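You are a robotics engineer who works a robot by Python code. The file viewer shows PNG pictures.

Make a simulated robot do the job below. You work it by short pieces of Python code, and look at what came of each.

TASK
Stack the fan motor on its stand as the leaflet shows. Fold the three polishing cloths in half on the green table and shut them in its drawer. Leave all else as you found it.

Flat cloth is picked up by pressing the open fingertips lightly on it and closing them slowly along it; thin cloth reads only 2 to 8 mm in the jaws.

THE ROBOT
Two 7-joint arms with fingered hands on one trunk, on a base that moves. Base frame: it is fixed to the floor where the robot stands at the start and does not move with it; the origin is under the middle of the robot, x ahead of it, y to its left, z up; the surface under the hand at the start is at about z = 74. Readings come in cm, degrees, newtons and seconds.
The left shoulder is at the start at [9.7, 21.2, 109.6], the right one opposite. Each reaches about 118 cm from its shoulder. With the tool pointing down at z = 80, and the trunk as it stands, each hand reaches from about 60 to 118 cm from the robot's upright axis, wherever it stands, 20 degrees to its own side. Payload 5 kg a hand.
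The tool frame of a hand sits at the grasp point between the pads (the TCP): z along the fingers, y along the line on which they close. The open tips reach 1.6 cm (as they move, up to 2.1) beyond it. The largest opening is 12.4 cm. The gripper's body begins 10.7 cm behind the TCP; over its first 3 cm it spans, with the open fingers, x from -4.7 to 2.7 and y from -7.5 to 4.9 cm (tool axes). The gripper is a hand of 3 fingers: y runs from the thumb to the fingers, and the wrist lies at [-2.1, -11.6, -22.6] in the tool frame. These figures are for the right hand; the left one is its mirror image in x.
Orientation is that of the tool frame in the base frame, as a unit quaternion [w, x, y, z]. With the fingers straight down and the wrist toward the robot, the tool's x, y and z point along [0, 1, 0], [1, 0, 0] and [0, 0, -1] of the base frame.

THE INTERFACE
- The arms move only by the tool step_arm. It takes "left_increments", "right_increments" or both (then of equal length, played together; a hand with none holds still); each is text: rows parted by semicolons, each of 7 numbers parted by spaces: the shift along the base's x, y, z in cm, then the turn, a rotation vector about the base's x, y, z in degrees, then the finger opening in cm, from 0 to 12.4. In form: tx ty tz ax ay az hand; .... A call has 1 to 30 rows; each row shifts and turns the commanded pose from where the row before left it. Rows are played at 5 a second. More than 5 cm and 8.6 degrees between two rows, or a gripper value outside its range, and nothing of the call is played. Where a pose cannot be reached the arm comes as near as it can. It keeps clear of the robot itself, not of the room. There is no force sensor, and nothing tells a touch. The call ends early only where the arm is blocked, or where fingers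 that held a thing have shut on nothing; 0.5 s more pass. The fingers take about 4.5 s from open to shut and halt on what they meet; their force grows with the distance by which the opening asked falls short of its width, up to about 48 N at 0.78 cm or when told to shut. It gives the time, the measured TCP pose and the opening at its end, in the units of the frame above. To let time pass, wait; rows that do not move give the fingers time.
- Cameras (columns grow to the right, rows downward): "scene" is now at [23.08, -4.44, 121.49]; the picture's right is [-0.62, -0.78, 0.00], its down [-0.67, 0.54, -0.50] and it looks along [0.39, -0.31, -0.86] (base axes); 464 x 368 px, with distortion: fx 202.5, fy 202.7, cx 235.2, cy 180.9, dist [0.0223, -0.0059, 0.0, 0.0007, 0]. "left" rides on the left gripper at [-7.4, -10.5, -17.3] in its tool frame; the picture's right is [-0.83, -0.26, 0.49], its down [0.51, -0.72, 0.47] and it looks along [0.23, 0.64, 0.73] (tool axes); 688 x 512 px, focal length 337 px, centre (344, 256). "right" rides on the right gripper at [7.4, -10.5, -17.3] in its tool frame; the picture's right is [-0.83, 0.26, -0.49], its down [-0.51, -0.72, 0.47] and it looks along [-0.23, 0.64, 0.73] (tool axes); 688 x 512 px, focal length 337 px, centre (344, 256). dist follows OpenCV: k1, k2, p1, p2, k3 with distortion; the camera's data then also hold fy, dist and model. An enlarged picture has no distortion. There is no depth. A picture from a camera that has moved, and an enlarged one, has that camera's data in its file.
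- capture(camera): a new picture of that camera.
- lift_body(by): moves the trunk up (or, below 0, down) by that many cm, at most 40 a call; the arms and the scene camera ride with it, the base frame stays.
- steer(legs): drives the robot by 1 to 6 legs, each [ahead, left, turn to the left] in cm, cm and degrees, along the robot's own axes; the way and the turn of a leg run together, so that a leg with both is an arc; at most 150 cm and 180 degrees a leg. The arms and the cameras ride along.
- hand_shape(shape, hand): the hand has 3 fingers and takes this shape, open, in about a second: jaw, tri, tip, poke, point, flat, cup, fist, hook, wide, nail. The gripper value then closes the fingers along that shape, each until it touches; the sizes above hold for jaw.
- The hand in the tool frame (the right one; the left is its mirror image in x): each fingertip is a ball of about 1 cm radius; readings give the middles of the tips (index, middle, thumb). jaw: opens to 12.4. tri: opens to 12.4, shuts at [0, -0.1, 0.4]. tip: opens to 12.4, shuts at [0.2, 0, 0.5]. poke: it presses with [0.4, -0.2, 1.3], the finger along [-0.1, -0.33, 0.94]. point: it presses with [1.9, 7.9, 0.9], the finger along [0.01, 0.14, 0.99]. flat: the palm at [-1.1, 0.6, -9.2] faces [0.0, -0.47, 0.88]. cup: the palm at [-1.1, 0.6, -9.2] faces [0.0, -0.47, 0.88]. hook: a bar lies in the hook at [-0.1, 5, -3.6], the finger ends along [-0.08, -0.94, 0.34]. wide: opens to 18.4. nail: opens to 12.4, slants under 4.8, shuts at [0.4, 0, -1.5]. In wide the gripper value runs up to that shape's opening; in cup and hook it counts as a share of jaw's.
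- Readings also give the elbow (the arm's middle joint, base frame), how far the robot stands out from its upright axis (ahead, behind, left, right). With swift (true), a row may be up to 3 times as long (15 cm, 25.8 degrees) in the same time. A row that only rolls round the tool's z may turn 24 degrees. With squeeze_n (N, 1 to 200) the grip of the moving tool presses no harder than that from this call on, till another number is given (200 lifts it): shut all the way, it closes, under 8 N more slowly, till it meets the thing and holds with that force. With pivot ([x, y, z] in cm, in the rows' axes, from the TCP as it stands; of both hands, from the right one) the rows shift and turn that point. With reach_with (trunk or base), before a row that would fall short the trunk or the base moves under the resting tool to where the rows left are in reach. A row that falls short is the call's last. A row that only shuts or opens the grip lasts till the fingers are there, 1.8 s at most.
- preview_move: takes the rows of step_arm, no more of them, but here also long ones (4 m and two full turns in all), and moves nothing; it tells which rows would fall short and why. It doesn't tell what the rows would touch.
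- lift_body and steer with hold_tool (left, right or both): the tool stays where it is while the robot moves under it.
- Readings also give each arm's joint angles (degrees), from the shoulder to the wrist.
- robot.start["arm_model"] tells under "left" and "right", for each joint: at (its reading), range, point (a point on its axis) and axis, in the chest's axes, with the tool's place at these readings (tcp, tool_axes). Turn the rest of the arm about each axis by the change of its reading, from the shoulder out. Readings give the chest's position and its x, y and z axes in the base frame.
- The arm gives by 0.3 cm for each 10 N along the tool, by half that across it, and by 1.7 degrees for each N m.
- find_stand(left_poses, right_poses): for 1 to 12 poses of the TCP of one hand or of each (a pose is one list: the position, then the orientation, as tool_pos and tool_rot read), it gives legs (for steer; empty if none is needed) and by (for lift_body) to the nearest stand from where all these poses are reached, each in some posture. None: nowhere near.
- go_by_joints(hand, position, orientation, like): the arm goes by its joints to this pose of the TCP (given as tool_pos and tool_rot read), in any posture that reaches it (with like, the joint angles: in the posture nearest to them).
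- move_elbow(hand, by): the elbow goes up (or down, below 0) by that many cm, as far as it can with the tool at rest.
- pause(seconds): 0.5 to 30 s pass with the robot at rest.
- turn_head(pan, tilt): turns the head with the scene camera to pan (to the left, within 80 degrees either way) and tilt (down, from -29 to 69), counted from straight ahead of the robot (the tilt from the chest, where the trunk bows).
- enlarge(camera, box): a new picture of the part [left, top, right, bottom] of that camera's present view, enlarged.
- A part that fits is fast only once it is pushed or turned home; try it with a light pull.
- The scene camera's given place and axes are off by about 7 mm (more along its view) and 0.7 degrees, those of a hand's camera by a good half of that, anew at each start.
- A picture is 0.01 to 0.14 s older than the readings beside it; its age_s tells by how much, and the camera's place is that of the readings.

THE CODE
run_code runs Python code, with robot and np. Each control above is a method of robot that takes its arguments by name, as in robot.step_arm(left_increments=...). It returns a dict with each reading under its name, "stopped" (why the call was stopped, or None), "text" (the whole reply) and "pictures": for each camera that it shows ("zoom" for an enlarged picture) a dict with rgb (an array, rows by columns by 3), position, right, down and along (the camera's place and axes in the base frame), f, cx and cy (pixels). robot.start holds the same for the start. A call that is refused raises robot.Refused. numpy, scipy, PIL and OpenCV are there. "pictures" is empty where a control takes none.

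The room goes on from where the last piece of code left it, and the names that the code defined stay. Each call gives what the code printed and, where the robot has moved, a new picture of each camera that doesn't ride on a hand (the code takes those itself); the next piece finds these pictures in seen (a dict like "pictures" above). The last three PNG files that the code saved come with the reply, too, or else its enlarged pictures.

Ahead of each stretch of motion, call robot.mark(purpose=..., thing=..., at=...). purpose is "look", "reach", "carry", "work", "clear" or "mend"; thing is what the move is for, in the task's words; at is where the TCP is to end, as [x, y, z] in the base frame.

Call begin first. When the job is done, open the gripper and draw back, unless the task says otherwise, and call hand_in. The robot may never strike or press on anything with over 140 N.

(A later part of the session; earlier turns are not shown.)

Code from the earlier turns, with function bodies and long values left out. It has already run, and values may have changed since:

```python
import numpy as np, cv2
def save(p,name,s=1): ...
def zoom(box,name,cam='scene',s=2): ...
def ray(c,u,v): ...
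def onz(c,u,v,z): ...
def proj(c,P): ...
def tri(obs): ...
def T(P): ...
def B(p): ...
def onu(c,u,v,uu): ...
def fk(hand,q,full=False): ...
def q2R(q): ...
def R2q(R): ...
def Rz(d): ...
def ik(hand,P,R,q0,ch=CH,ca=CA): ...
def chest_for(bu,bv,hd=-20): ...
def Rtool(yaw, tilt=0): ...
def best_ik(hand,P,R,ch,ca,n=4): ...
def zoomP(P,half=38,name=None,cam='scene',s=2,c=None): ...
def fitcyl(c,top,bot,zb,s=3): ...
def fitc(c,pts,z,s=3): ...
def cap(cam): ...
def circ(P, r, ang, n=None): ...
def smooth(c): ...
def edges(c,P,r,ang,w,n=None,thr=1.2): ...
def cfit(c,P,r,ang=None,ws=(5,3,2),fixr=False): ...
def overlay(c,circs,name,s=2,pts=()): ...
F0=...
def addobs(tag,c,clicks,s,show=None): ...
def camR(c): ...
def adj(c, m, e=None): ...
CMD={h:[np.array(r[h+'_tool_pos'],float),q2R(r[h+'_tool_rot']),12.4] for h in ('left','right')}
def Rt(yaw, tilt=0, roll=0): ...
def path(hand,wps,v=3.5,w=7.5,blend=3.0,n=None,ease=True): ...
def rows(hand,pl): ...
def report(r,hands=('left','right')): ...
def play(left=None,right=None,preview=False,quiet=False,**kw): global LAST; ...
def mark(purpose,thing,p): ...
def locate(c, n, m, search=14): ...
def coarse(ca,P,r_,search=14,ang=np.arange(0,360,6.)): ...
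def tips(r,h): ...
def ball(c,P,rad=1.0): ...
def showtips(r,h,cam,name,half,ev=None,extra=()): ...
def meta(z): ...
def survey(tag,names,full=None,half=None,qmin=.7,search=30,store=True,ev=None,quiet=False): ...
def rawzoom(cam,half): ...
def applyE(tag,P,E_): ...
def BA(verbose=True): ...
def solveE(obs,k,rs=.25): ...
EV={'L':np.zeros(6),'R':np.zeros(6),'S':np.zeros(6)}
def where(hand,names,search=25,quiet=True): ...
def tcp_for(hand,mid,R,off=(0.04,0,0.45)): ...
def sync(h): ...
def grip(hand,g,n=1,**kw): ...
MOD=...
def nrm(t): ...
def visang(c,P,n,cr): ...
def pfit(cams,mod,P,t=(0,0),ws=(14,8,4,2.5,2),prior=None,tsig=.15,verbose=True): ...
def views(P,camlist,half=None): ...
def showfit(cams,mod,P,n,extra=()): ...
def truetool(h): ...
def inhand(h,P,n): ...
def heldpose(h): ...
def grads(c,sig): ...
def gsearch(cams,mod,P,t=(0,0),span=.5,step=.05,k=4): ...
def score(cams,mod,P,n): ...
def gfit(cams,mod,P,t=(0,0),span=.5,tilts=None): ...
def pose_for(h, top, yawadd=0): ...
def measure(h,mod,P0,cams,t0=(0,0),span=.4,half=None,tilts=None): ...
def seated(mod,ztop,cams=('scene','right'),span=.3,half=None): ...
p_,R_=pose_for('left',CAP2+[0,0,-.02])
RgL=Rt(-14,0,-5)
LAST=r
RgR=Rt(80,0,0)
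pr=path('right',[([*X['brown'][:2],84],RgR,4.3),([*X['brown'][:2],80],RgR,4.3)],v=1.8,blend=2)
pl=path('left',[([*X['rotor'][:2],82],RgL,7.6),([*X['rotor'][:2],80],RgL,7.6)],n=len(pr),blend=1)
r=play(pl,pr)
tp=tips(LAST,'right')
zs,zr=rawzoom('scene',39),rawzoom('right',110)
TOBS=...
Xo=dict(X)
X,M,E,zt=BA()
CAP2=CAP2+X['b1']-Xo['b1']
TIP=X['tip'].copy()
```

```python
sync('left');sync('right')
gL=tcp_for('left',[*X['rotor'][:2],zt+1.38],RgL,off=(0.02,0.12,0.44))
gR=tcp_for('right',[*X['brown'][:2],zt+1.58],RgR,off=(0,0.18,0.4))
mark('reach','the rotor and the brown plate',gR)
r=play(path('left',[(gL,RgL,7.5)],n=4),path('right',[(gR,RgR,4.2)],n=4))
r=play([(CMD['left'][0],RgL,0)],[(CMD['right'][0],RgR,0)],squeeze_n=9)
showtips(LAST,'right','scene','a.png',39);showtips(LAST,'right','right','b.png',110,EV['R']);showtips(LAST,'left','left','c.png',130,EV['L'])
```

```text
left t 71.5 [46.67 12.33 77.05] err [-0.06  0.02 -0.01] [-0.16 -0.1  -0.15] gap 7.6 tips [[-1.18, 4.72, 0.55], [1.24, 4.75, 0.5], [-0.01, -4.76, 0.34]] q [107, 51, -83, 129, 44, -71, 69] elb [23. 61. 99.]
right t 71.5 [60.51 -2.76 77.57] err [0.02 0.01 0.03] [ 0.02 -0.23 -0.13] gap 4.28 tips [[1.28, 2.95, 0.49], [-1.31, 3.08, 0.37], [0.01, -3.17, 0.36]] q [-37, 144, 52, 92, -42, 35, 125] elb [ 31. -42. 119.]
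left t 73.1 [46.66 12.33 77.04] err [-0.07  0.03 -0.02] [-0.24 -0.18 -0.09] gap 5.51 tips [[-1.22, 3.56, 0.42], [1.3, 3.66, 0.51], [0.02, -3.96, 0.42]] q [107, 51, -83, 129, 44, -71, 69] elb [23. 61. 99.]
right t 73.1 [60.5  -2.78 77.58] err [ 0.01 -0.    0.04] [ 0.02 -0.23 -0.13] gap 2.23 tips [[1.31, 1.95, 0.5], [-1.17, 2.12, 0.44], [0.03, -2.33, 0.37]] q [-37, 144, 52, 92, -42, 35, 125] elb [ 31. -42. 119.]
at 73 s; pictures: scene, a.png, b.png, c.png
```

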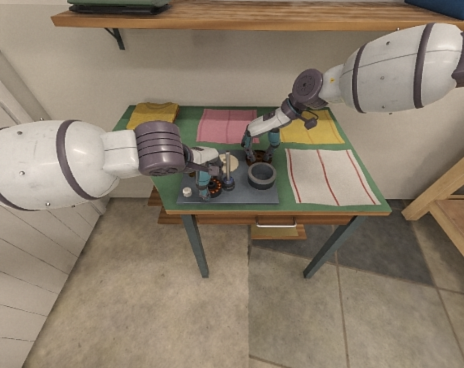

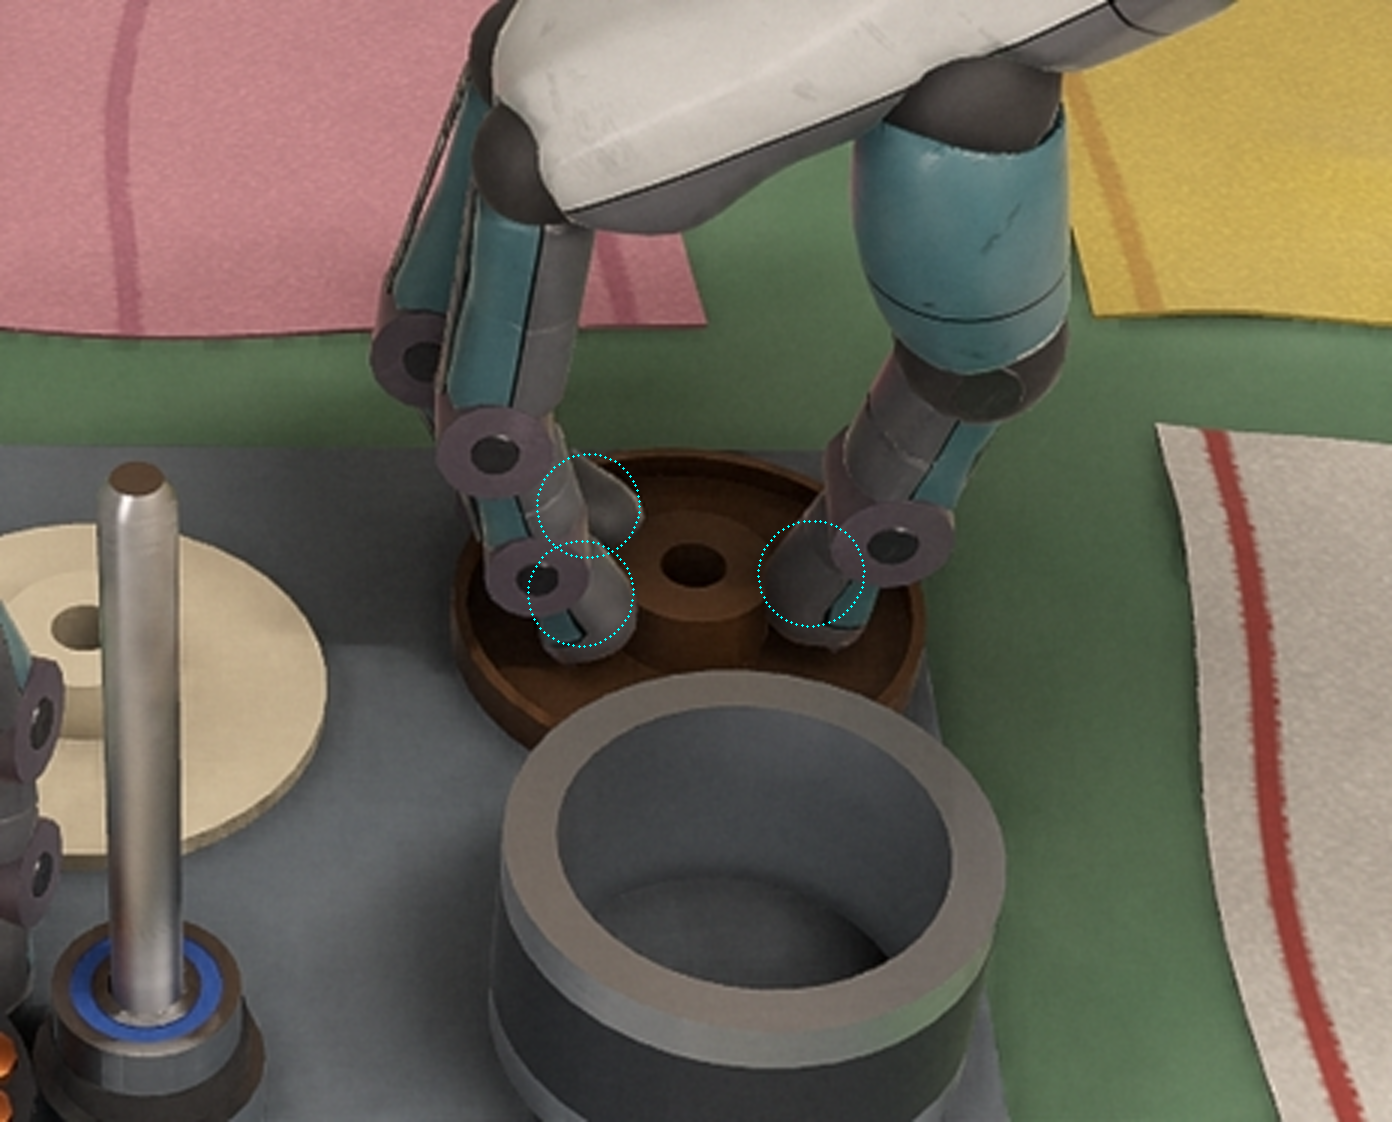

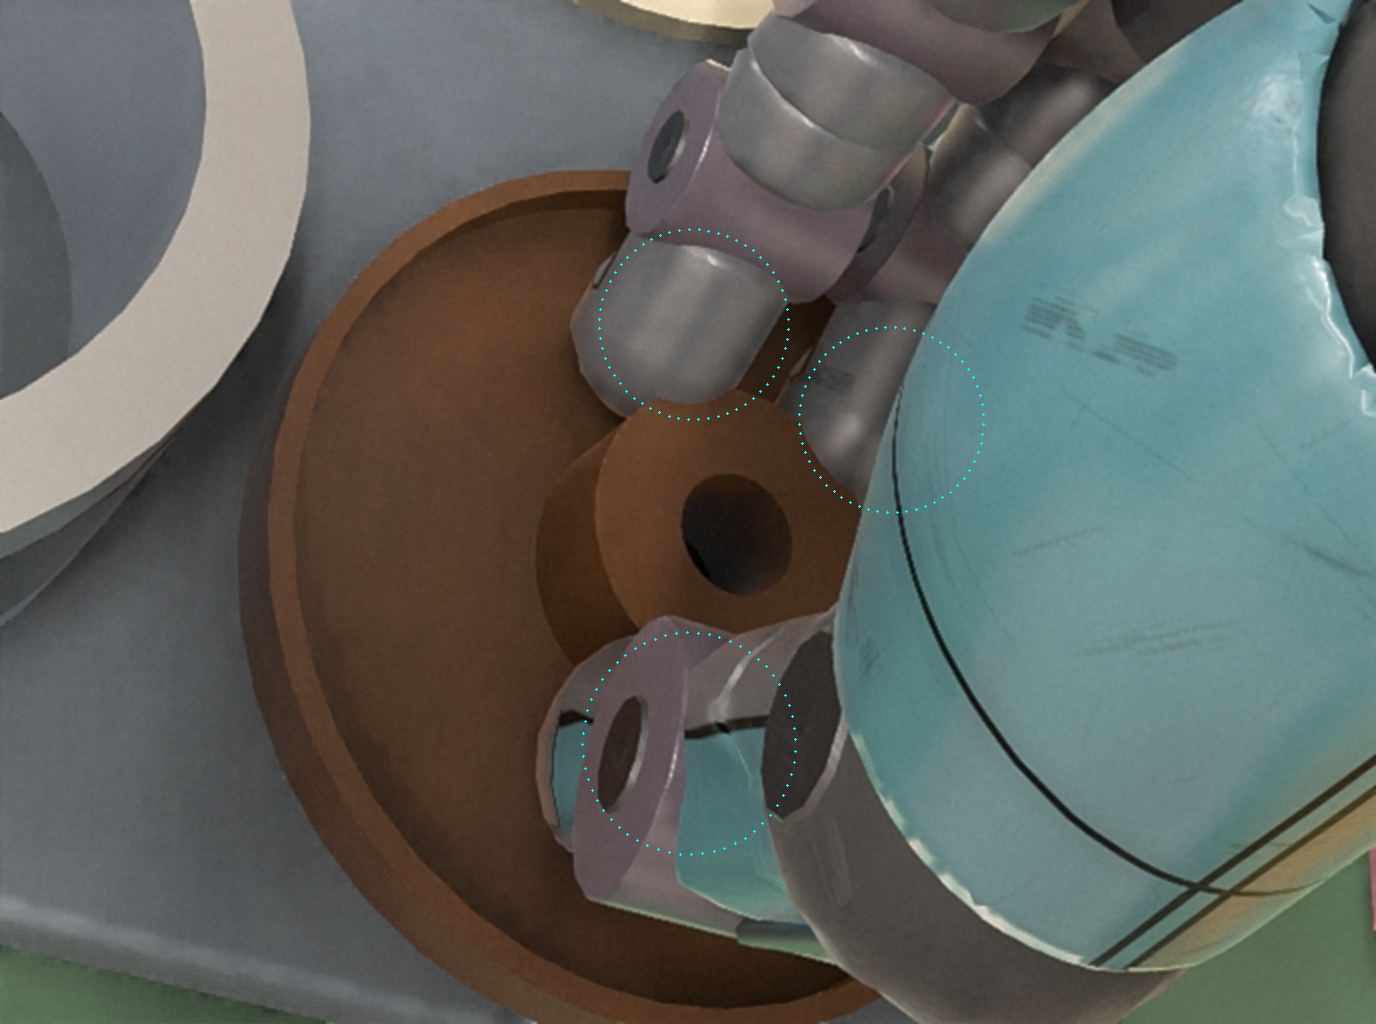

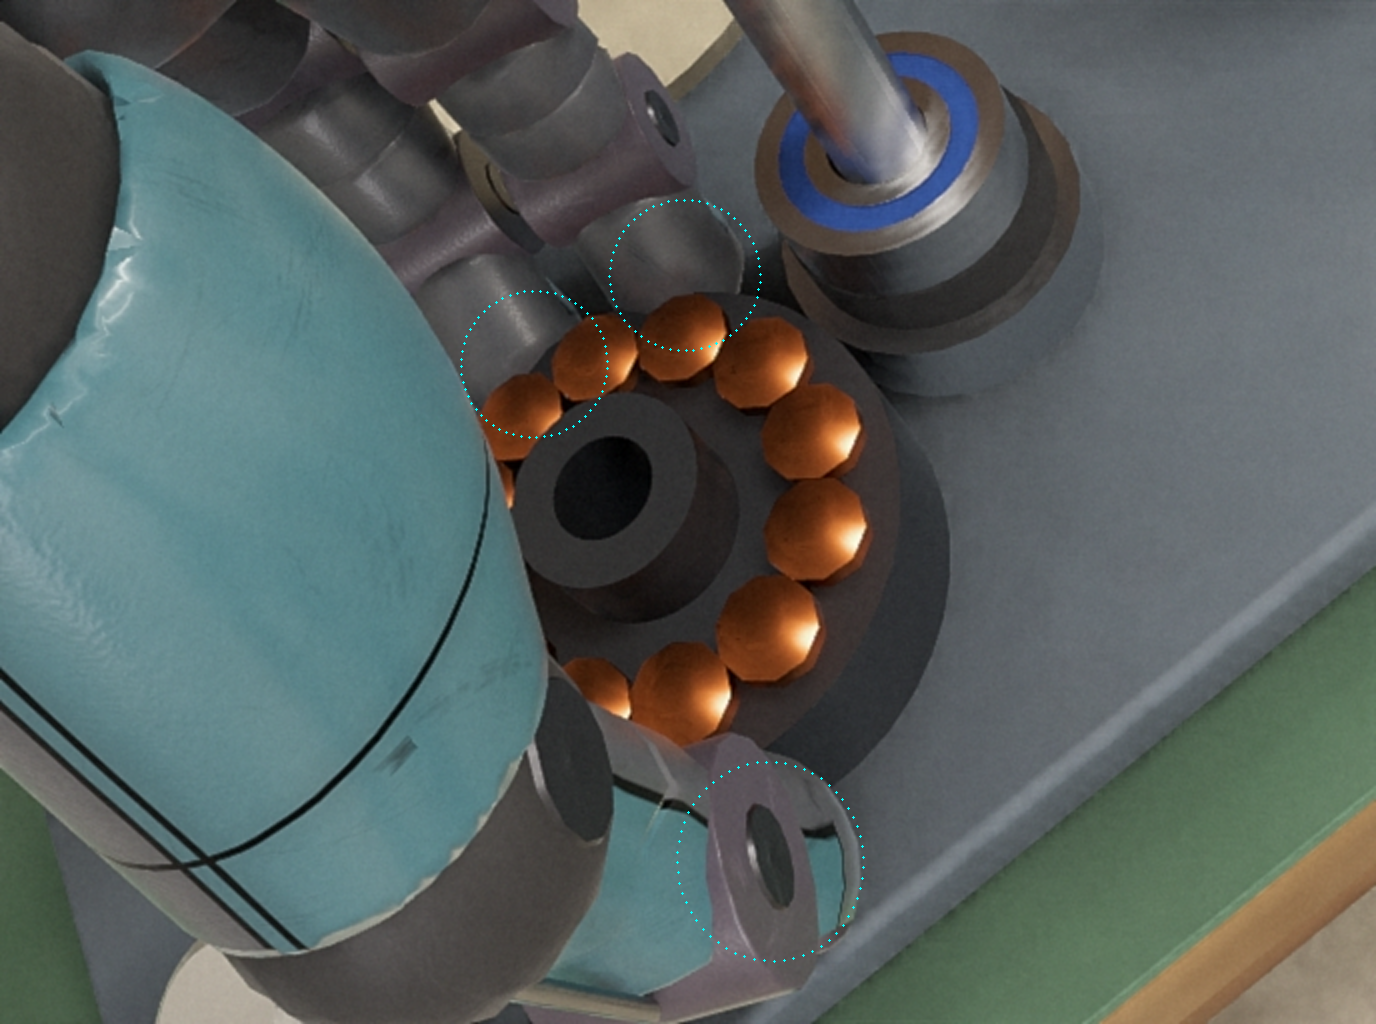

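```python
mark('carry','the brown plate (the rotor is held aside)',TIP+[0,0,2.8])
r=play(path('left',[(gL+[0,.5,3.2],RgL,0)],n=4,ease=False),path('right',[(gR+[0,0,3.2],RgR,0)],n=4,ease=False))
where('left',['tip','ring','cream','cap2']); where('right',['ring','cream','red','b2'])
measure('left','rotor',B(X['rotor']+[0,.5,3.2]),['left','scene'],half=4)
import shutil; shutil.copy('a.png','l.png')
measure('right','brown',B(X['brown']+[0,0,3.2]),['right','scene'],half=5)
shutil.copy('l.png','c.png')
```

```text
left t 74.4 [46.73 12.83 80.21] err [ 0.    0.03 -0.05] [-0.09 -0.01 -0.1 ] gap 5.51 tips [[-1.22, 3.56, 0.42], [1.3, 3.66, 0.51], [0.02, -3.96, 0.42]] q [110, 52, -82, 130, 48, -72, 68] elb [ 23.  62. 101.]
right t 74.4 [60.54 -2.83 80.66] err [ 0.05 -0.06 -0.08] [ 0.02 -0.23 -0.13] gap 2.23 tips [[1.33, 1.9, 0.46], [-1.22, 2.07, 0.44], [0.03, -2.33, 0.37]] q [-35, 143, 53, 93, -43, 37, 127] elb [ 31. -42. 121.]
left seen ['tip', 'ring'] rms 0.02 true-reckoned [0.18 0.08 0.15] rot [ 0.08 -0.02  0.01]
right seen ['ring', 'cream', 'red', 'b2'] rms 0.10 true-reckoned [-0.14 -0.08 -0.11] rot [-0.09  0.16  0.03]
fit top [46.85 12.86 81.49] tilt deg [0.21 0.  ] inl [0.76 0.73]
in hand (array([-0.16, -0.05, -1.12]), array([-0.09,  0.  , -1.  ]))
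fit top [60.37 -2.89 80.3 ] tilt deg [ 0.22 -0.54] inl [0.48 0.7 ]
in hand (array([0.03, 0.02, 0.25]), array([-0.01, -0.01, -1.  ]))
at 74 s; pictures: scene, a.png, b.png, c.png
```

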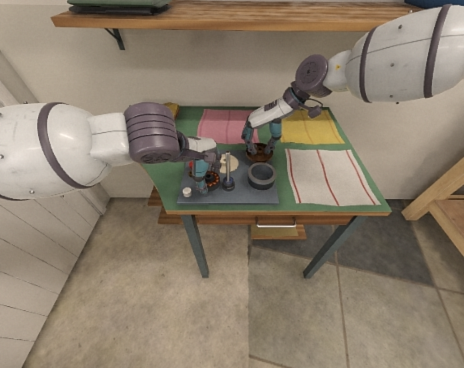

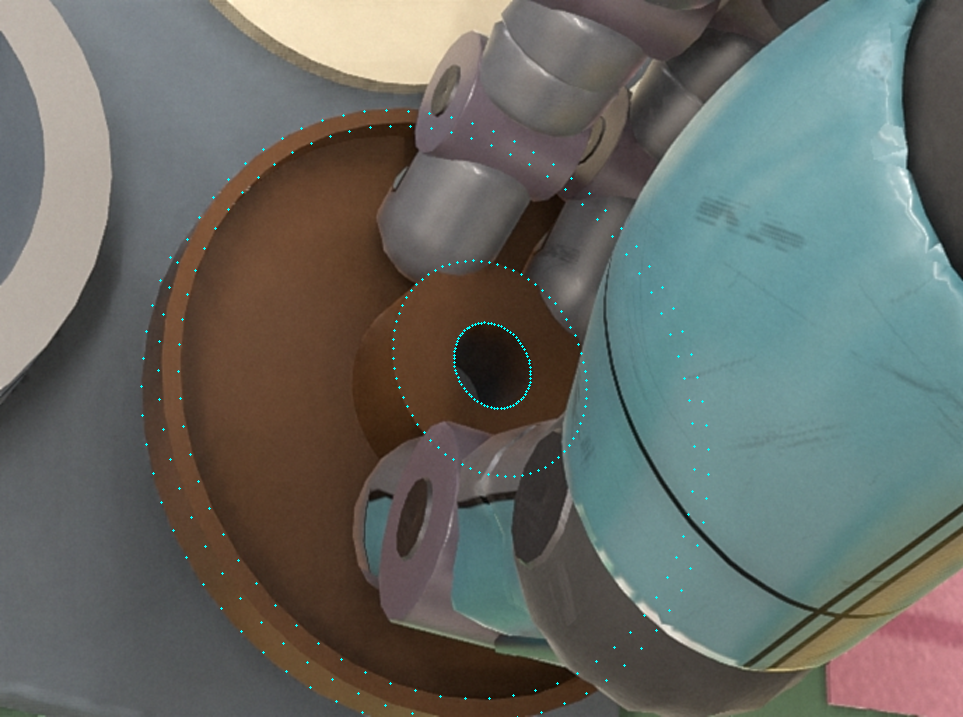

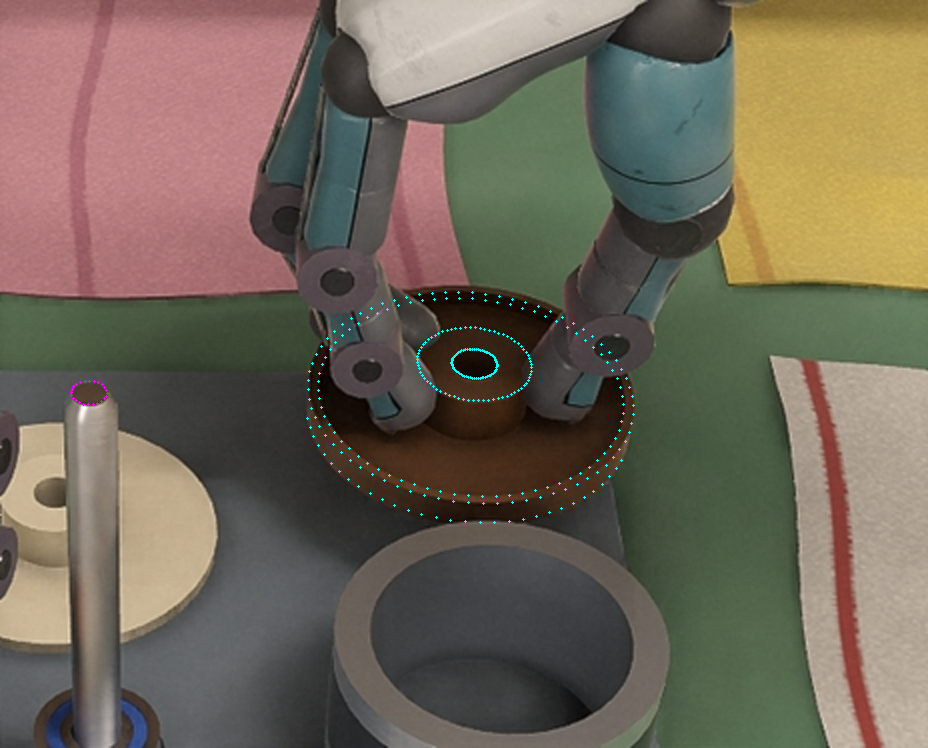

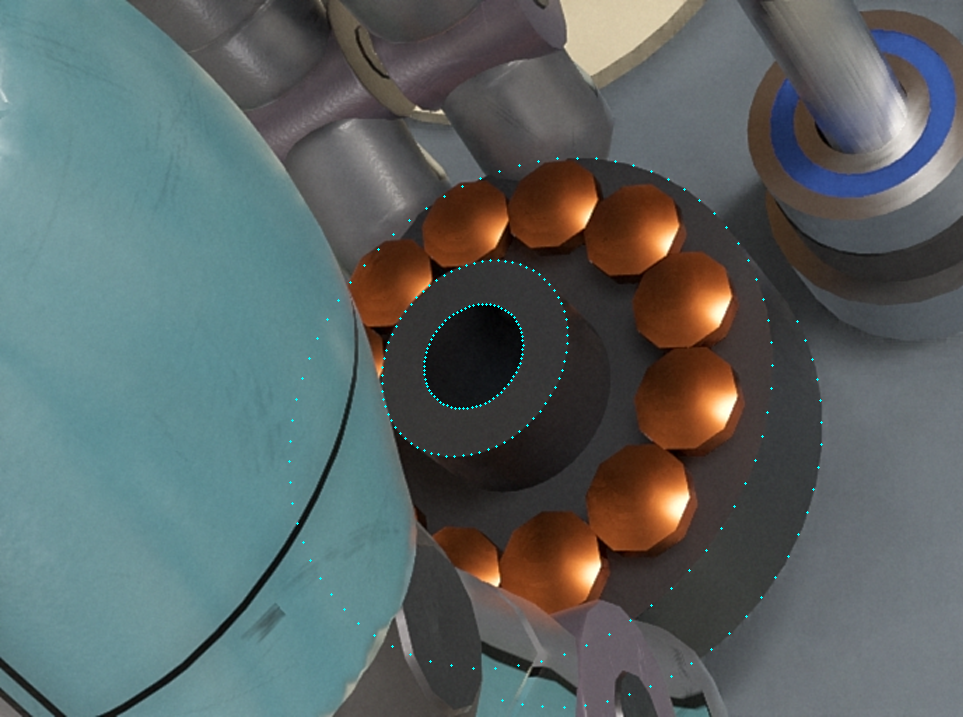

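```python
MOD['brown']=dict(h=1.77,c=[(0,1.59,'t'),(0,.635,'t'),(-0.98,4.58,'t'),(-0.98,4.32,'t'),(-1.77,4.58,'o')])
p_,R_=pose_for('right',TIP+[0,0,1.77+.7],yawadd=-15)
pr=path('right',[([56,-1,p_[2]+1],None,0),(p_+[1.5,-1.5,1],R_,0),(p_,R_,0)],v=2.6,blend=2)
pl=path('left',[([47,21,84],Rz(-22)@CMD['left'][1],0),([47.5,28,87],Rz(-48)@CMD['left'][1],0)],n=len(pr))
r=play(pl,pr,preview=True)
if 'every row' in r['text']:
    r=play(pl,pr)
    F0['b1s']=(TIP[0],TIP[1],X['foot'][2]+1.75,1.262)
    where('left',['b1s','ring','cream','cap2','brass']); where('right',['b1s','cap2','brass','red','cream'])
    P0,n0=heldpose('right'); print(T(P0),T(n0))
    measure('right','brown',P0,['right','scene','left'],T(n0)[:2],span=.3,half=5.5)
```

```text
11 right hand would fall short: row 10, 11 (row 10: joint 2, 7 at its end (1 is at the shoulder); short by 1.3 cm and 1.0 degrees; another posture of the arm reaches the last pose; with reach_with the robot looks for a place from which the rows are in reach)
left fingertips at the last pose, as now bent (base frame): [[53.5, 6.4, 86.6], [55.9, 6.6, 86.4], [53.6, 14.1, 86.6]]
right fingertips at the last pose, as now bent (base frame): [[48.4, -7.3, 91.7], [50.4, -8.9, 91.8], [46.4, -11.2, 91.9]]
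at 74 s; pictures: scene
```

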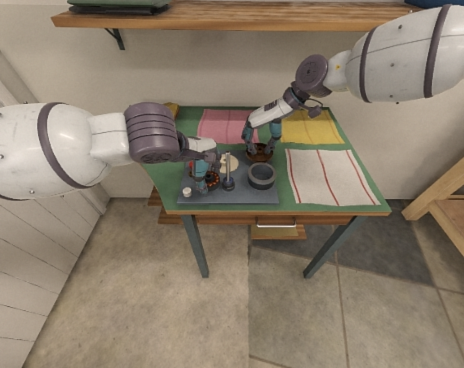

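```python
for ya in [0,10,20,35]:
    p_,R_=pose_for('right',TIP+[0,0,1.77+.7],yawadd=ya)
    pr=path('right',[([56,-1,p_[2]+1],None,0),(p_+[1.5,-1.5,1],R_,0),(p_,R_,0),(p_-[0,0,11.5],R_,0)],v=2.6,blend=2)
    print(ya); r=play(None,pr,preview=True)
ch=np.array(LAST['chest position']);ca=np.array(LAST['chest axes']).T
q0=np.array(LAST['right_joint angles'])
for yaw in [65,80,90,100,115]:
    for z in [92,80.5]:
        q,e=ik('right',B([48.2,7.3,z]),Rt(yaw),q0,ch,ca); P,R,pts=fk('right',q,True)
        print(yaw,z,q.round(0),round(e,2),T(ch+ca@pts[3]).round(0))
```

```text
0
16 every row is in reach
right fingertips at the last pose, as now bent (base frame): [[47.8, -7.3, 80.2], [50.1, -8.4, 80.3], [46.9, -11.6, 80.3]]
10
16 every row is in reach
right fingertips at the last pose, as now bent (base frame): [[47.4, -7.3, 80.2], [49.9, -8.0, 80.3], [47.2, -11.7, 80.3]]
20
16 every row is in reach
right fingertips at the last pose, as now bent (base frame): [[47.1, -7.5, 80.2], [49.6, -7.7, 80.3], [47.6, -11.8, 80.3]]
35
17 every row is in reach
right fingertips at the last pose, as now bent (base frame): [[46.6, -7.8, 80.2], [49.1, -7.4, 80.4], [48.3, -11.9, 80.4]]
65 92 [-17. 145.  49. 115. -58.  26. 170.] 2.36 [ 26. -41. 132.]
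65 80.5 [-29. 145.  49. 113. -67.  20. 170.] 3.61 [ 30. -41. 125.]
80 92 [-22. 145.  56. 112. -54.  33. 155.] 0.0 [ 28. -41. 130.]
80 80.5 [-34. 145.  56. 112. -69.  28. 161.] 0.0 [ 31. -41. 122.]
90 92 [-25. 145.  59. 108. -46.  39. 140.] 0.0 [ 29. -41. 128.]
90 80.5 [-36. 145.  59. 108. -58.  34. 142.] 0.0 [ 32. -41. 120.]
100 92 [-29. 145.  64. 105. -44.  47. 129.] 0.0 [ 30. -41. 125.]
100 80.5 [-40. 145.  64. 105. -53.  42. 129.] 0.0 [ 33. -41. 118.]
115 92 [-41. 145.  78. 100. -48.  63. 120.] 0.0 [ 33. -40. 118.]
115 80.5 [-52. 145.  79. 100. -57.  59. 118.] 0.0 [ 34. -40. 111.]
at 74 s; pictures: scene
```

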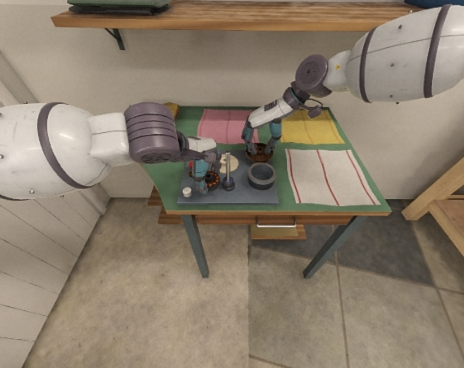

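```python
p_,R_=pose_for('right',TIP+[0,0,1.77+.7],yawadd=12)
pr=path('right',[([56,-1,p_[2]+1],None,0),(p_+[1.5,-1.5,1],R_,0),(p_,R_,0)],v=2.6,blend=2)
pl=path('left',[([47,21,84],Rz(-22)@CMD['left'][1],0),([47.5,28,87],Rz(-48)@CMD['left'][1],0)],n=len(pr))
mark('carry','the brown plate (the rotor is held aside)',p_)
r=play(pl,pr)
F0['b1s']=(TIP[0],TIP[1],X['foot'][2]+1.75,1.262)
where('left',['b1s','ring','cream','cap2','brass']); where('right',['b1s','cap2','brass','red','cream','ring'],quiet=False)
P0,n0=heldpose('right'); print(T(P0),T(n0))
measure('right','brown',P0,['right','scene','left'],T(n0)[:2],span=.3,half=5.5)
```

```text
left t 77.6 [47.43 28.05 87.01] err [-0.07  0.05  0.01] [ 0.29  0.19 -0.1 ] gap 5.47 tips [[-1.21, 3.64, 0.52], [1.3, 3.66, 0.51], [0.02, -3.96, 0.42]] q [114, 68, -76, 115, 103, -61, -18] elb [ 12.  69. 106.]
right t 77.6 [48.41  7.46 92.22] err [ 0.06  0.01 -0.04] [0.06 0.13 0.28] gap 2.41 tips [[1.33, 1.9, 0.46], [-1.22, 2.07, 0.44], [0.13, -2.31, 0.27]] q [-25, 146, 59, 107, -45, 41, 136] elb [ 29. -40. 128.]
left seen ['b1s', 'ring', 'cream', 'cap2'] rms 0.36 true-reckoned [-0.11  0.06  0.15] rot [ 0.01 -0.1   0.04]
Rx b1s [0.04 0.13 0.  ] 1.272 0.66
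Rx cap2 [0.05 0.07 0.  ] 0.797 0.86
Rx brass [ 0.28 -0.48  0.  ] 0.972 0.32
Rx red [-0.37 -0.84  0.  ] 1.812 0.29
Rx cream [0.04 0.08 0.  ] 4.593 0.58
Rx ring [0.02 0.08 0.  ] 3.329 0.5
right seen ['b1s', 'cap2'] rms 0.03 true-reckoned [-0.24 -0.27  0.03] rot [-0.03  0.07  0.  ]
[48.14  7.2  92.  ] [ 0. -0.  1.]
fit top [48.18  7.32 91.89] tilt deg [-0.54  0.62] inl [0.49 0.67 0.33]
in hand (array([-0.02,  0.14,  0.36]), array([ 0.01,  0.  , -1.  ]))
at 78 s; pictures: scene, a.png, b.png, c.png
```

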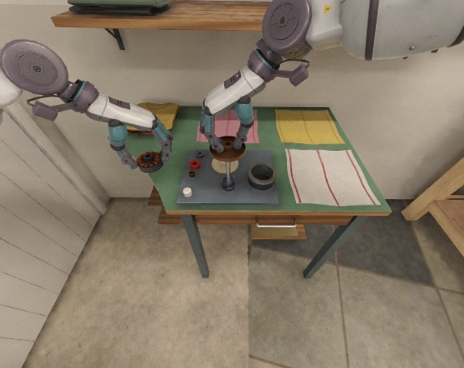

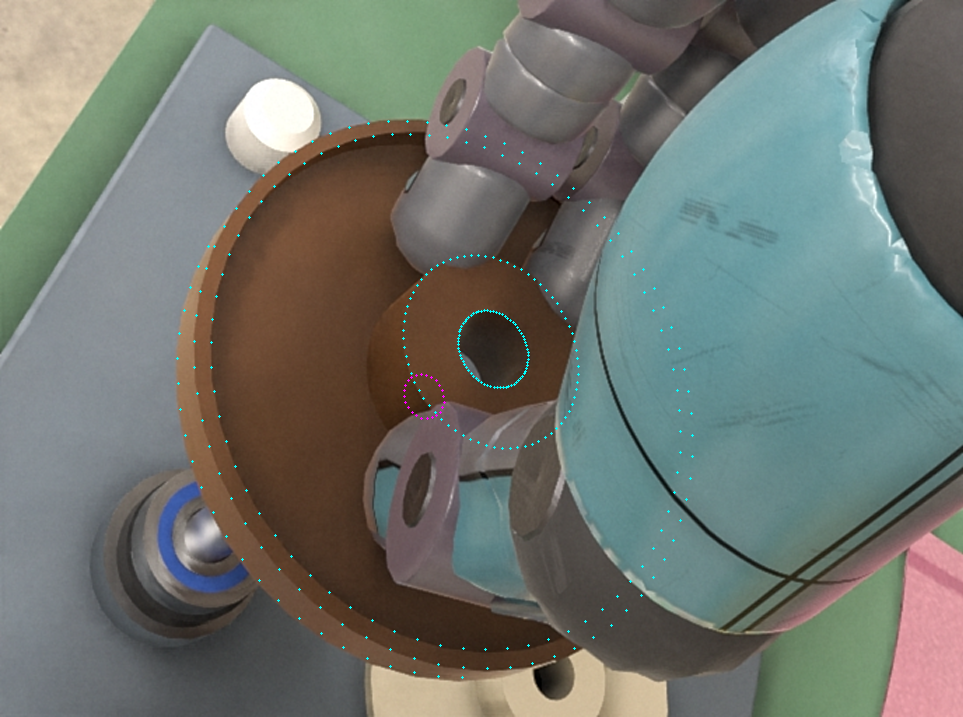

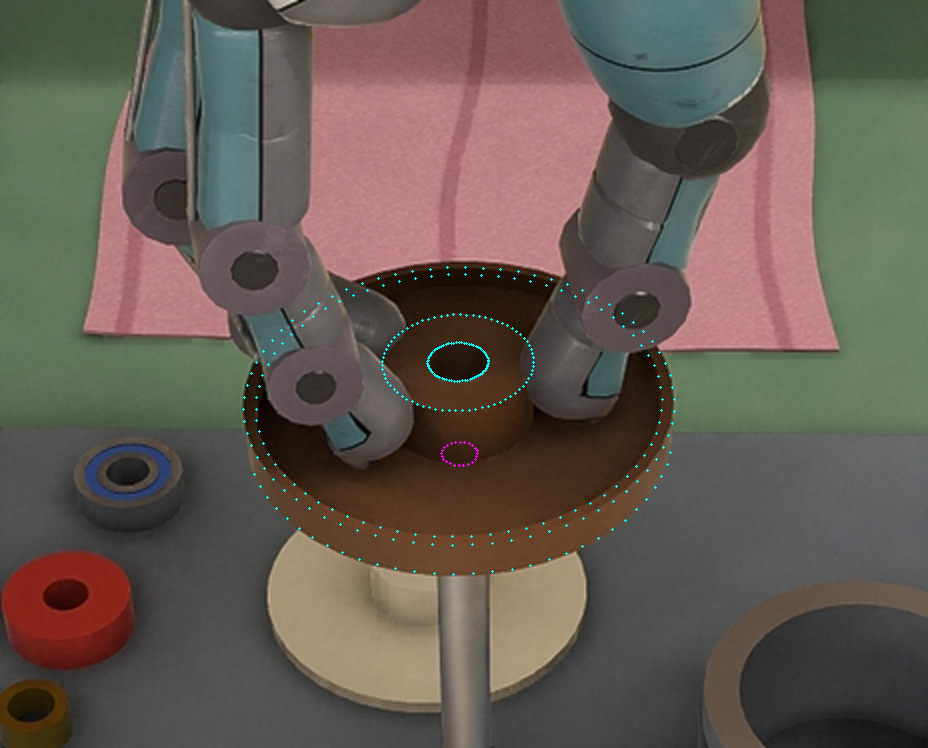

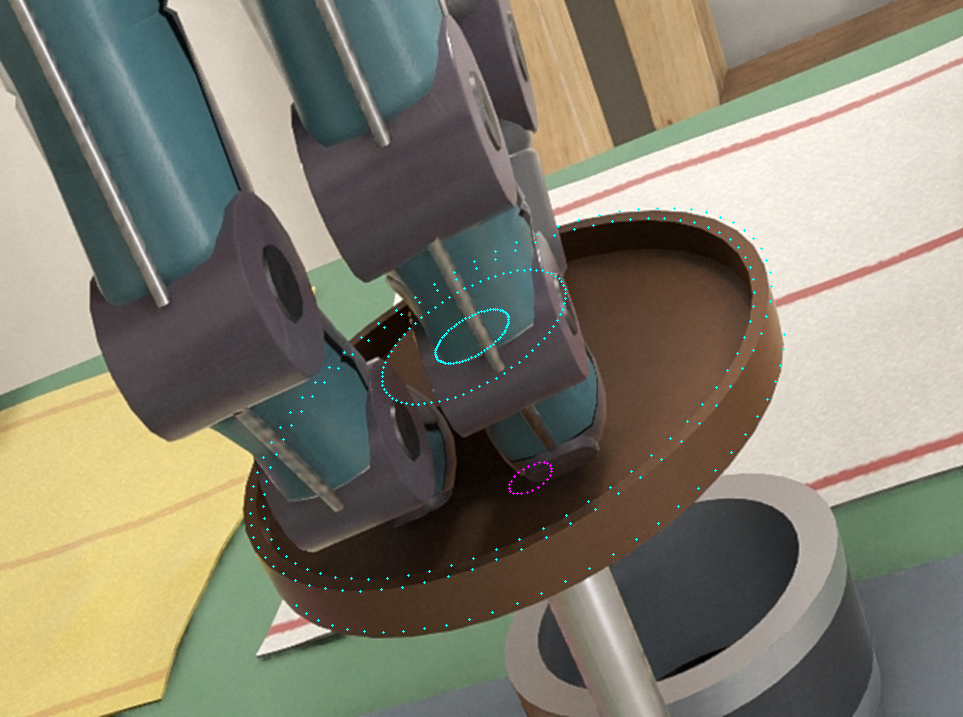

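```python
def thread(h,mod,cams,depth,check=1.0,half=None,v=1.4):
    H=MOD[mod]['h']
    p_,R_=pose_for(h,TIP+[0,0,H+.25]); p2,_=pose_for(h,TIP+[0,0,-check])
    mark('carry',THING,p2-[0,0,depth-check])
    k=int(np.ceil((H+.25+check)/.65))
    r=play(**{h:[(B(p_),R_,0)]+[(B(p_+(p2-p_)*i/k),R_,0) for i in range(1,k+1)]})
    P0,n0=heldpose(h); print(T(P0),T(n0))
    P,n=measure(h,mod,P0,cams,T(n0)[:2],span=.3,half=half)
    ok=np.linalg.norm(T(P)-TIP-[0,0,-check])<.25
    if ok and depth>check:
        p_,R_=pose_for(h,TIP+[0,0,-depth])
        r=play(**{h:path(h,[(p_,R_,0)],v=v)})
        P0,n0=heldpose(h); P,n=measure(h,mod,P0,cams,T(n0)[:2],span=.3,half=(half or 3)+1.5)
    return ok
THING='the brown plate'
print(thread('right','brown',['right','scene','left'],8.5,half=5.5))
```

```text
right t 79.2 [48.47  7.47 88.68] err [ 0.07  0.01 -0.04] [ 0.   -0.31  0.28] gap 2.38 tips [[1.33, 1.9, 0.46], [-1.22, 2.07, 0.44], [0.13, -2.31, 0.27]] q [-27, 146, 57, 108, -45, 38, 135] elb [ 30. -40. 127.]
[48.24  7.33 88.35] [-0.01  0.    1.  ]
fit top [48.26  7.3  88.32] tilt deg [-0.09  0.2 ] inl [0.38 0.48 0.46]
in hand (array([-0.03,  0.1 ,  0.39]), array([ 0.  ,  0.01, -1.  ]))
right t 80.9 [48.5   7.47 81.22] err [ 0.13 -0.02 -0.02] [ 0.14 -0.33  0.28] gap 2.3 tips [[1.33, 1.9, 0.46], [-1.22, 2.07, 0.44], [0.13, -2.31, 0.27]] q [-35, 146, 58, 107, -53, 34, 136] elb [ 32. -40. 121.]
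fit top [48.24  7.33 80.86] tilt deg [1.27 0.13] inl [0.43 0.57 0.46]
in hand (array([0.01, 0.13, 0.39]), array([-0.02,  0.01, -1.  ]))
True
at 81 s; pictures: scene, a.png, b.png, c.png
```

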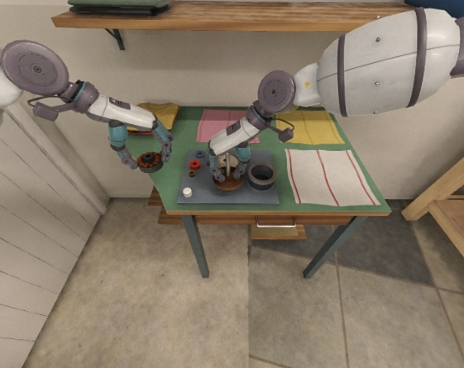

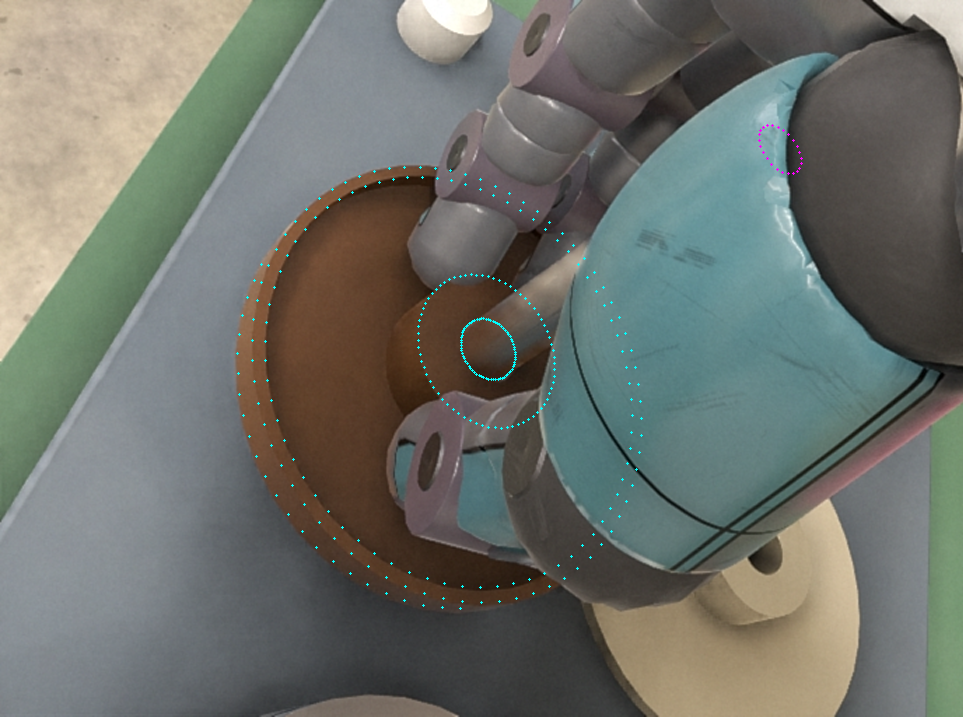

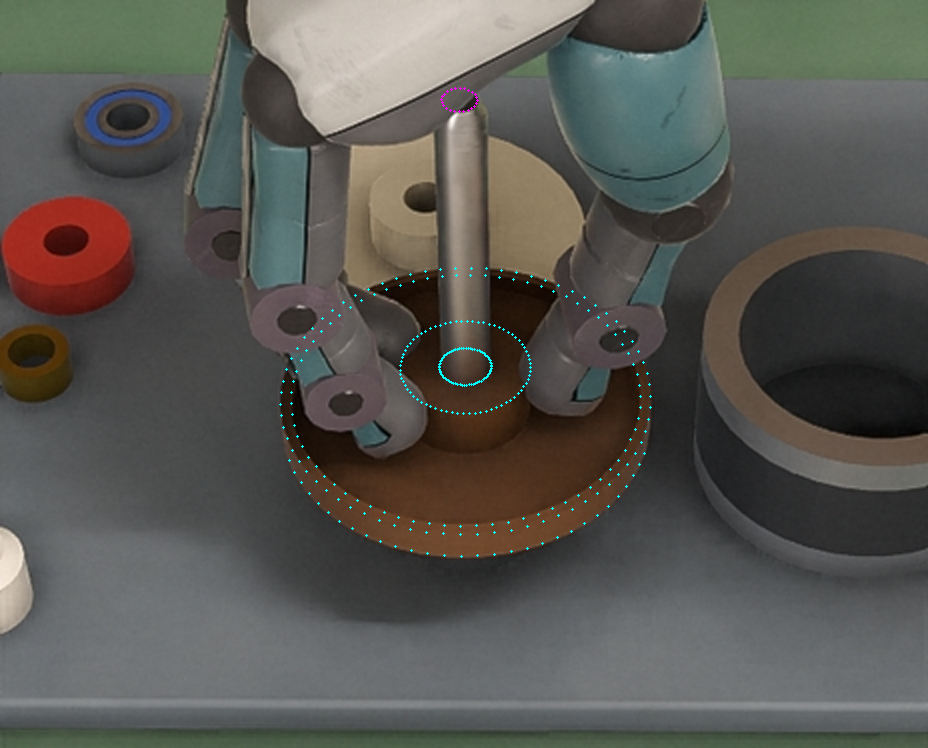

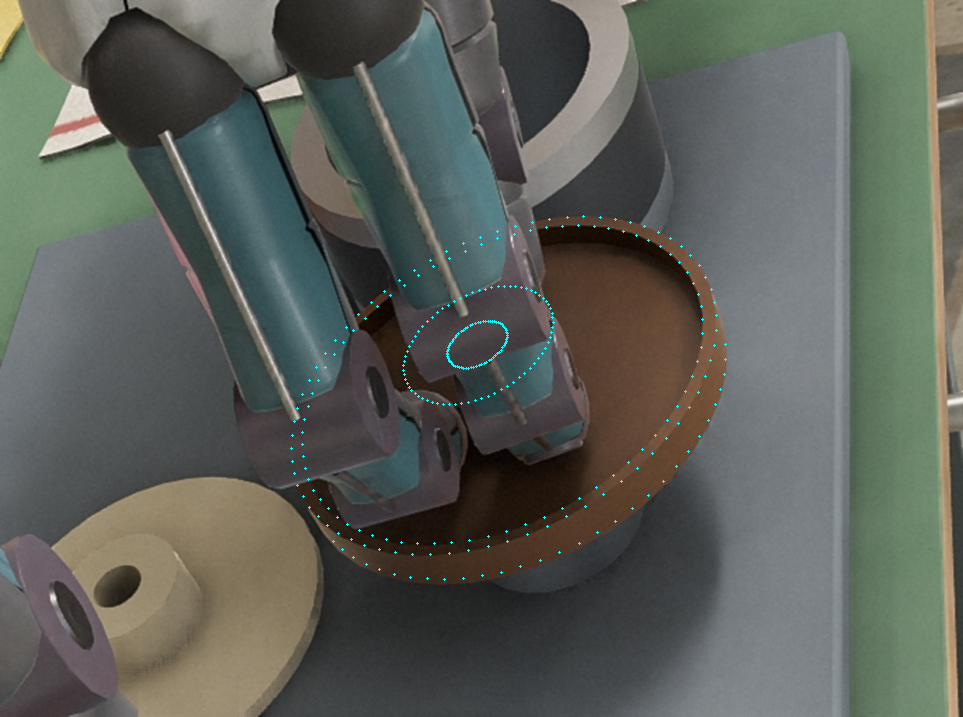

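```python
r=play(None,[(CMD['right'][0]-[0,0,.35],CMD['right'][1],0)],quiet=True)
mark('clear','the brown plate',T(CMD['right'][0])+[0,0,11])
r=grip('right',3.6,1)
p0=T(CMD['right'][0])
for yaw in [55,45]:
    RgR=Rt(yaw)
    pr=path('right',[(p0+[0,0,11.8],None,4.5),([50.4,-2.9,92],Rt(70),9.6),([50.4,-2.9,84],RgR,9.6),([50.4,-2.9,78.8],RgR,9.6)],v=3.3,blend=1.5)
    play(None,pr,preview=True)
seated('brown',X['foot'][2]+1.75+1.77,('scene','left'),half=6)
```

```text
right t 83.1 [48.48  7.49 80.86] err [ 0.11  0.   -0.03] [ 0.28 -0.42  0.28] gap 3.42 tips [[1.14, 2.76, 0.43], [-1.12, 2.7, 0.51], [-0.04, -2.86, 0.36]] q [-36, 146, 58, 107, -53, 34, 136] elb [ 32. -40. 121.]
12 right hand would fall short: row 10, 12 (row 10: joint 2, 7 at its end (1 is at the shoulder); short by 1.2 cm and 2.0 degrees; another posture of the arm reaches the last pose; with reach_with the robot looks for a place from which the rows are in reach)
right fingertips at the last pose, as now bent (base frame): [[48.0, -17.4, 78.3], [49.3, -19.4, 78.3], [44.1, -21.6, 78.4]]
13 right hand would fall short: row 10, 11, 13 (row 10: joint 2, 7 at its end (1 is at the shoulder); short by 1.5 cm and 5.0 degrees; another posture of the arm reaches the last pose; with reach_with the robot looks for a place from which the rows are in reach)
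right fingertips at the last pose, as now bent (base frame): [[48.5, -17.7, 78.3], [49.4, -19.9, 78.3], [43.8, -21.2, 78.4]]
fit top [48.26  7.34 80.16] tilt deg [-0.29  0.1 ] inl [0.68 0.42]
expected top 80.08
at 83 s; pictures: scene, a.png, b.png
```

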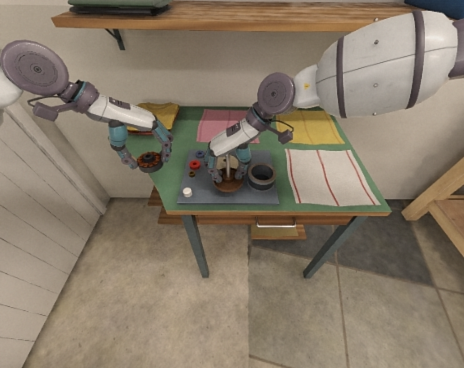

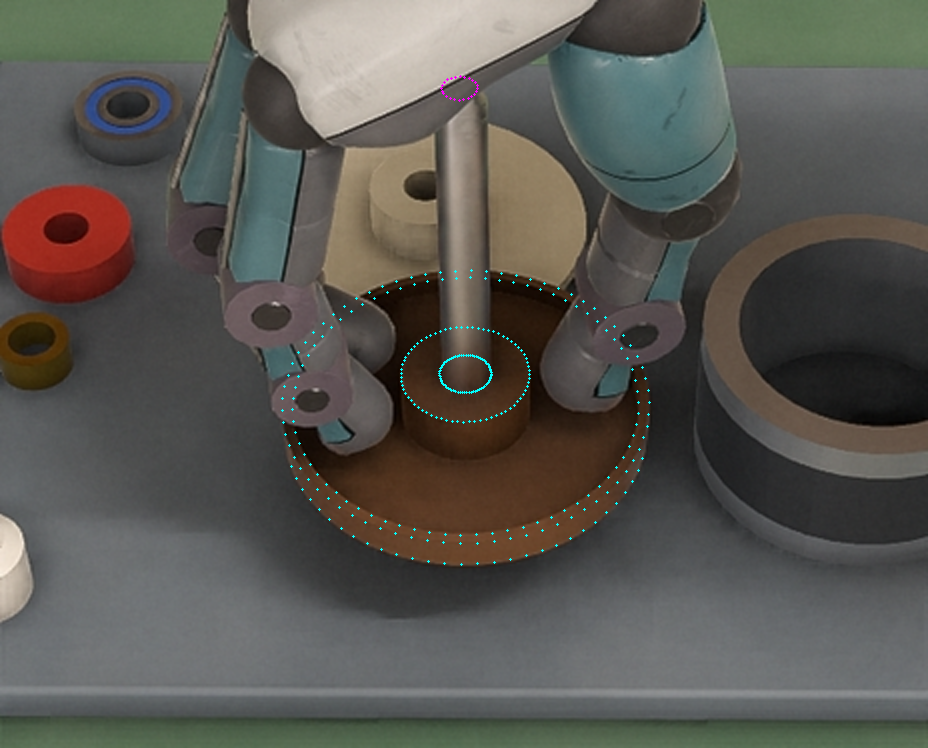

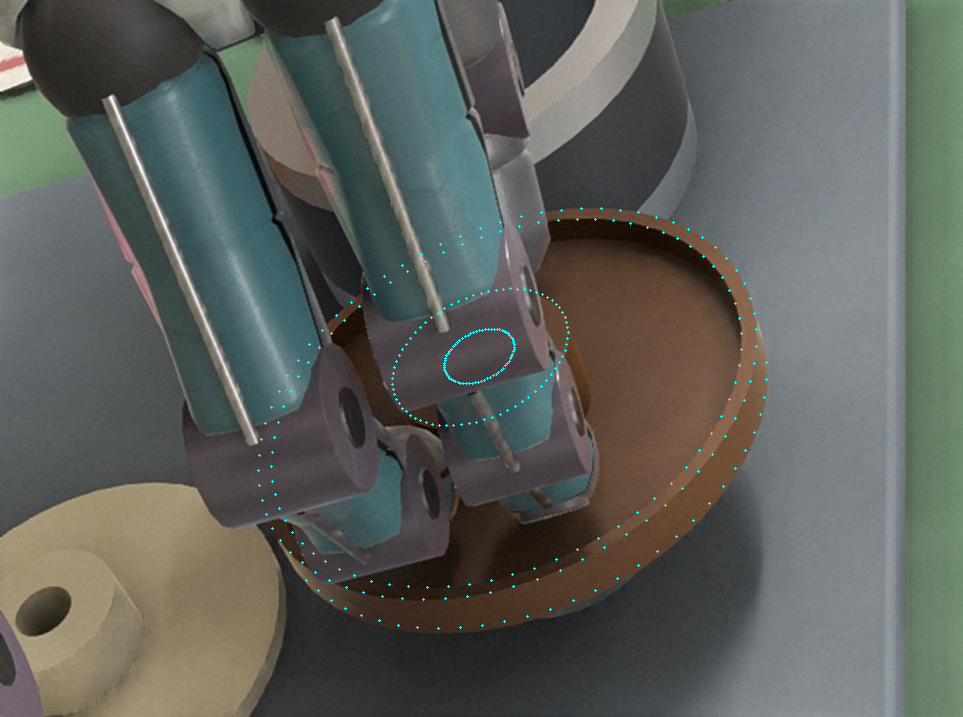

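```python
RgR=Rt(150)
pr=path('right',[(p0+[0,0,11.8],None,4.5),([50.4,-2.9,92],Rt(125),9.6),([50.4,-2.9,84],RgR,9.6),([50.4,-2.9,78.8],RgR,9.6),([50.4,-2.9,95],RgR,9.6),([48.2,7.3,95],Rt(125),9.6),([48.2,7.3,82],Rt(125),9.6)],v=3.8,w=8,blend=1.5)
play(None,pr,preview=True)
q=np.array(LAST['right_joint angles'])
for P_,R_,g in pr[::2]:
    q,e=ik('right',P_,R_,q,ch,ca); P,R,pts=fk('right',q,True)
    print(T(P_).round(0),q.round(0),round(e,2),T(ch+ca@pts[3]).round(0),T(ch+ca@pts[5]).round(0))
```

```text
24 every row is in reach
right fingertips at the last pose, as now bent (base frame): [[46.0, -7.2, 81.5], [48.3, -6.7, 81.5], [48.6, -12.4, 81.6]]
[48.  7. 83.] [-35. 145.  60. 107. -54.  36. 138.] 0.0 [ 32. -41. 121.] [ 51.  -4. 105.]
[48.  7. 90.] [-30. 144.  63. 108. -50.  42. 140.] 0.0 [ 30. -41. 124.] [ 51.  -4. 113.]
[49.  4. 92.] [-33. 141.  68. 104. -45.  53. 126.] 0.0 [ 30. -43. 123.] [ 54.  -7. 115.]
[50. -1. 92.] [-36. 140.  71.  98. -42.  67. 107.] 0.0 [ 30. -44. 120.] [ 57. -10. 115.]
[50. -3. 89.] [-40. 142.  72.  94. -42.  77.  92.] 0.0 [ 31. -43. 118.] [ 60. -10. 112.]
[50. -3. 84.] [-47. 145.  76.  90. -47.  85.  80.] 0.0 [ 33. -40. 114.] [ 61.  -7. 107.]
[50. -3. 81.] [-51. 145.  78.  90. -50.  85.  80.] 0.0 [ 34. -40. 111.] [ 62.  -7. 103.]
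[50. -3. 88.] [-46. 145.  80.  90. -47.  89.  82.] 0.0 [ 33. -41. 114.] [ 62.  -7. 111.]
[50. -2. 95.] [-42. 145.  82.  90. -43.  92.  86.] 0.0 [ 33. -40. 118.] [ 61.  -6. 117.]
[49.  4. 95.] [-47. 145.  90.  95. -49.  81. 106.] 0.57 [ 33. -40. 114.] [ 58.  -4. 118.]
[48.  7. 91.] [-50. 145.  90.  99. -54.  73. 115.] 1.0 [ 33. -40. 112.] [ 56.  -2. 114.]
[48.  7. 84.] [-57. 145.  90.  99. -59.  71. 113.] 0.97 [ 34. -40. 107.] [ 56.  -2. 106.]
at 83 s; pictures: scene
```

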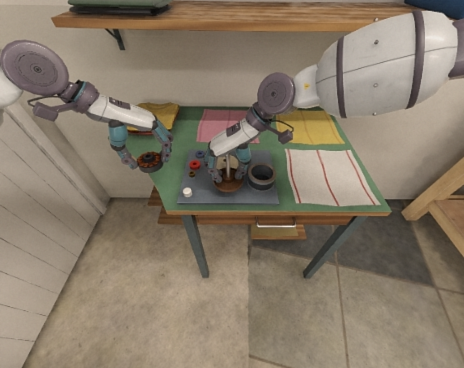

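```python
sync('right'); p0=T(CMD['right'][0])
gR=tcp_for('right',[*X['ring'][:2],zt+3.1],RgR,off=(0,0.05,0.42))
mark('reach','the steel ring',gR)
pr=path('right',[(p0+[0,0,7],None,3.6),(p0+[0,0,12.3],None,5),([gR[0],gR[1],92.5],Rt(140),9.6),(gR+[0,0,7],RgR,9.7),(gR+[0,0,3.6],RgR,9.7)],v=3.6,w=8,blend=1.5)
r=play(None,pr)
F0['browns']=(48.26,7.34,80.16,1.59)
where('right',['ring','tip','browns','cap2'],quiet=False)
showtips(LAST,'right','scene','a.png',50);showtips(LAST,'right','right','b.png',150,EV['R'])
z=zoomP(B([TIP[0],TIP[1],78]),75,'c.png','left')
```

```text
right t 86.5 [50.62 -2.55 82.5 ] err [-0.06  0.07  0.03] [-0.07  0.09 -0.27] gap 9.79 tips [[1.22, 5.8, 0.56], [-1.18, 5.8, 0.45], [0.01, -5.87, 0.42]] q [-45, 146, 71, 89, -45, 82, 77] elb [ 34. -39. 115.]
Rx ring [-0.05  0.01  0.  ] 3.348 0.78
Rx tip [ 0.35 -0.71  0.  ] 0.42 0.21
Rx browns [0.13 0.35 0.  ] 1.578 0.09
Rx cap2 [0.26 0.24 0.  ] 0.803 0.18
right seen ['ring'] rms 0.01 true-reckoned [-0.22 -0.22 -0.06] rot [-0.05  0.03  0.03]
at 87 s; pictures: scene, a.png, b.png, c.png
```

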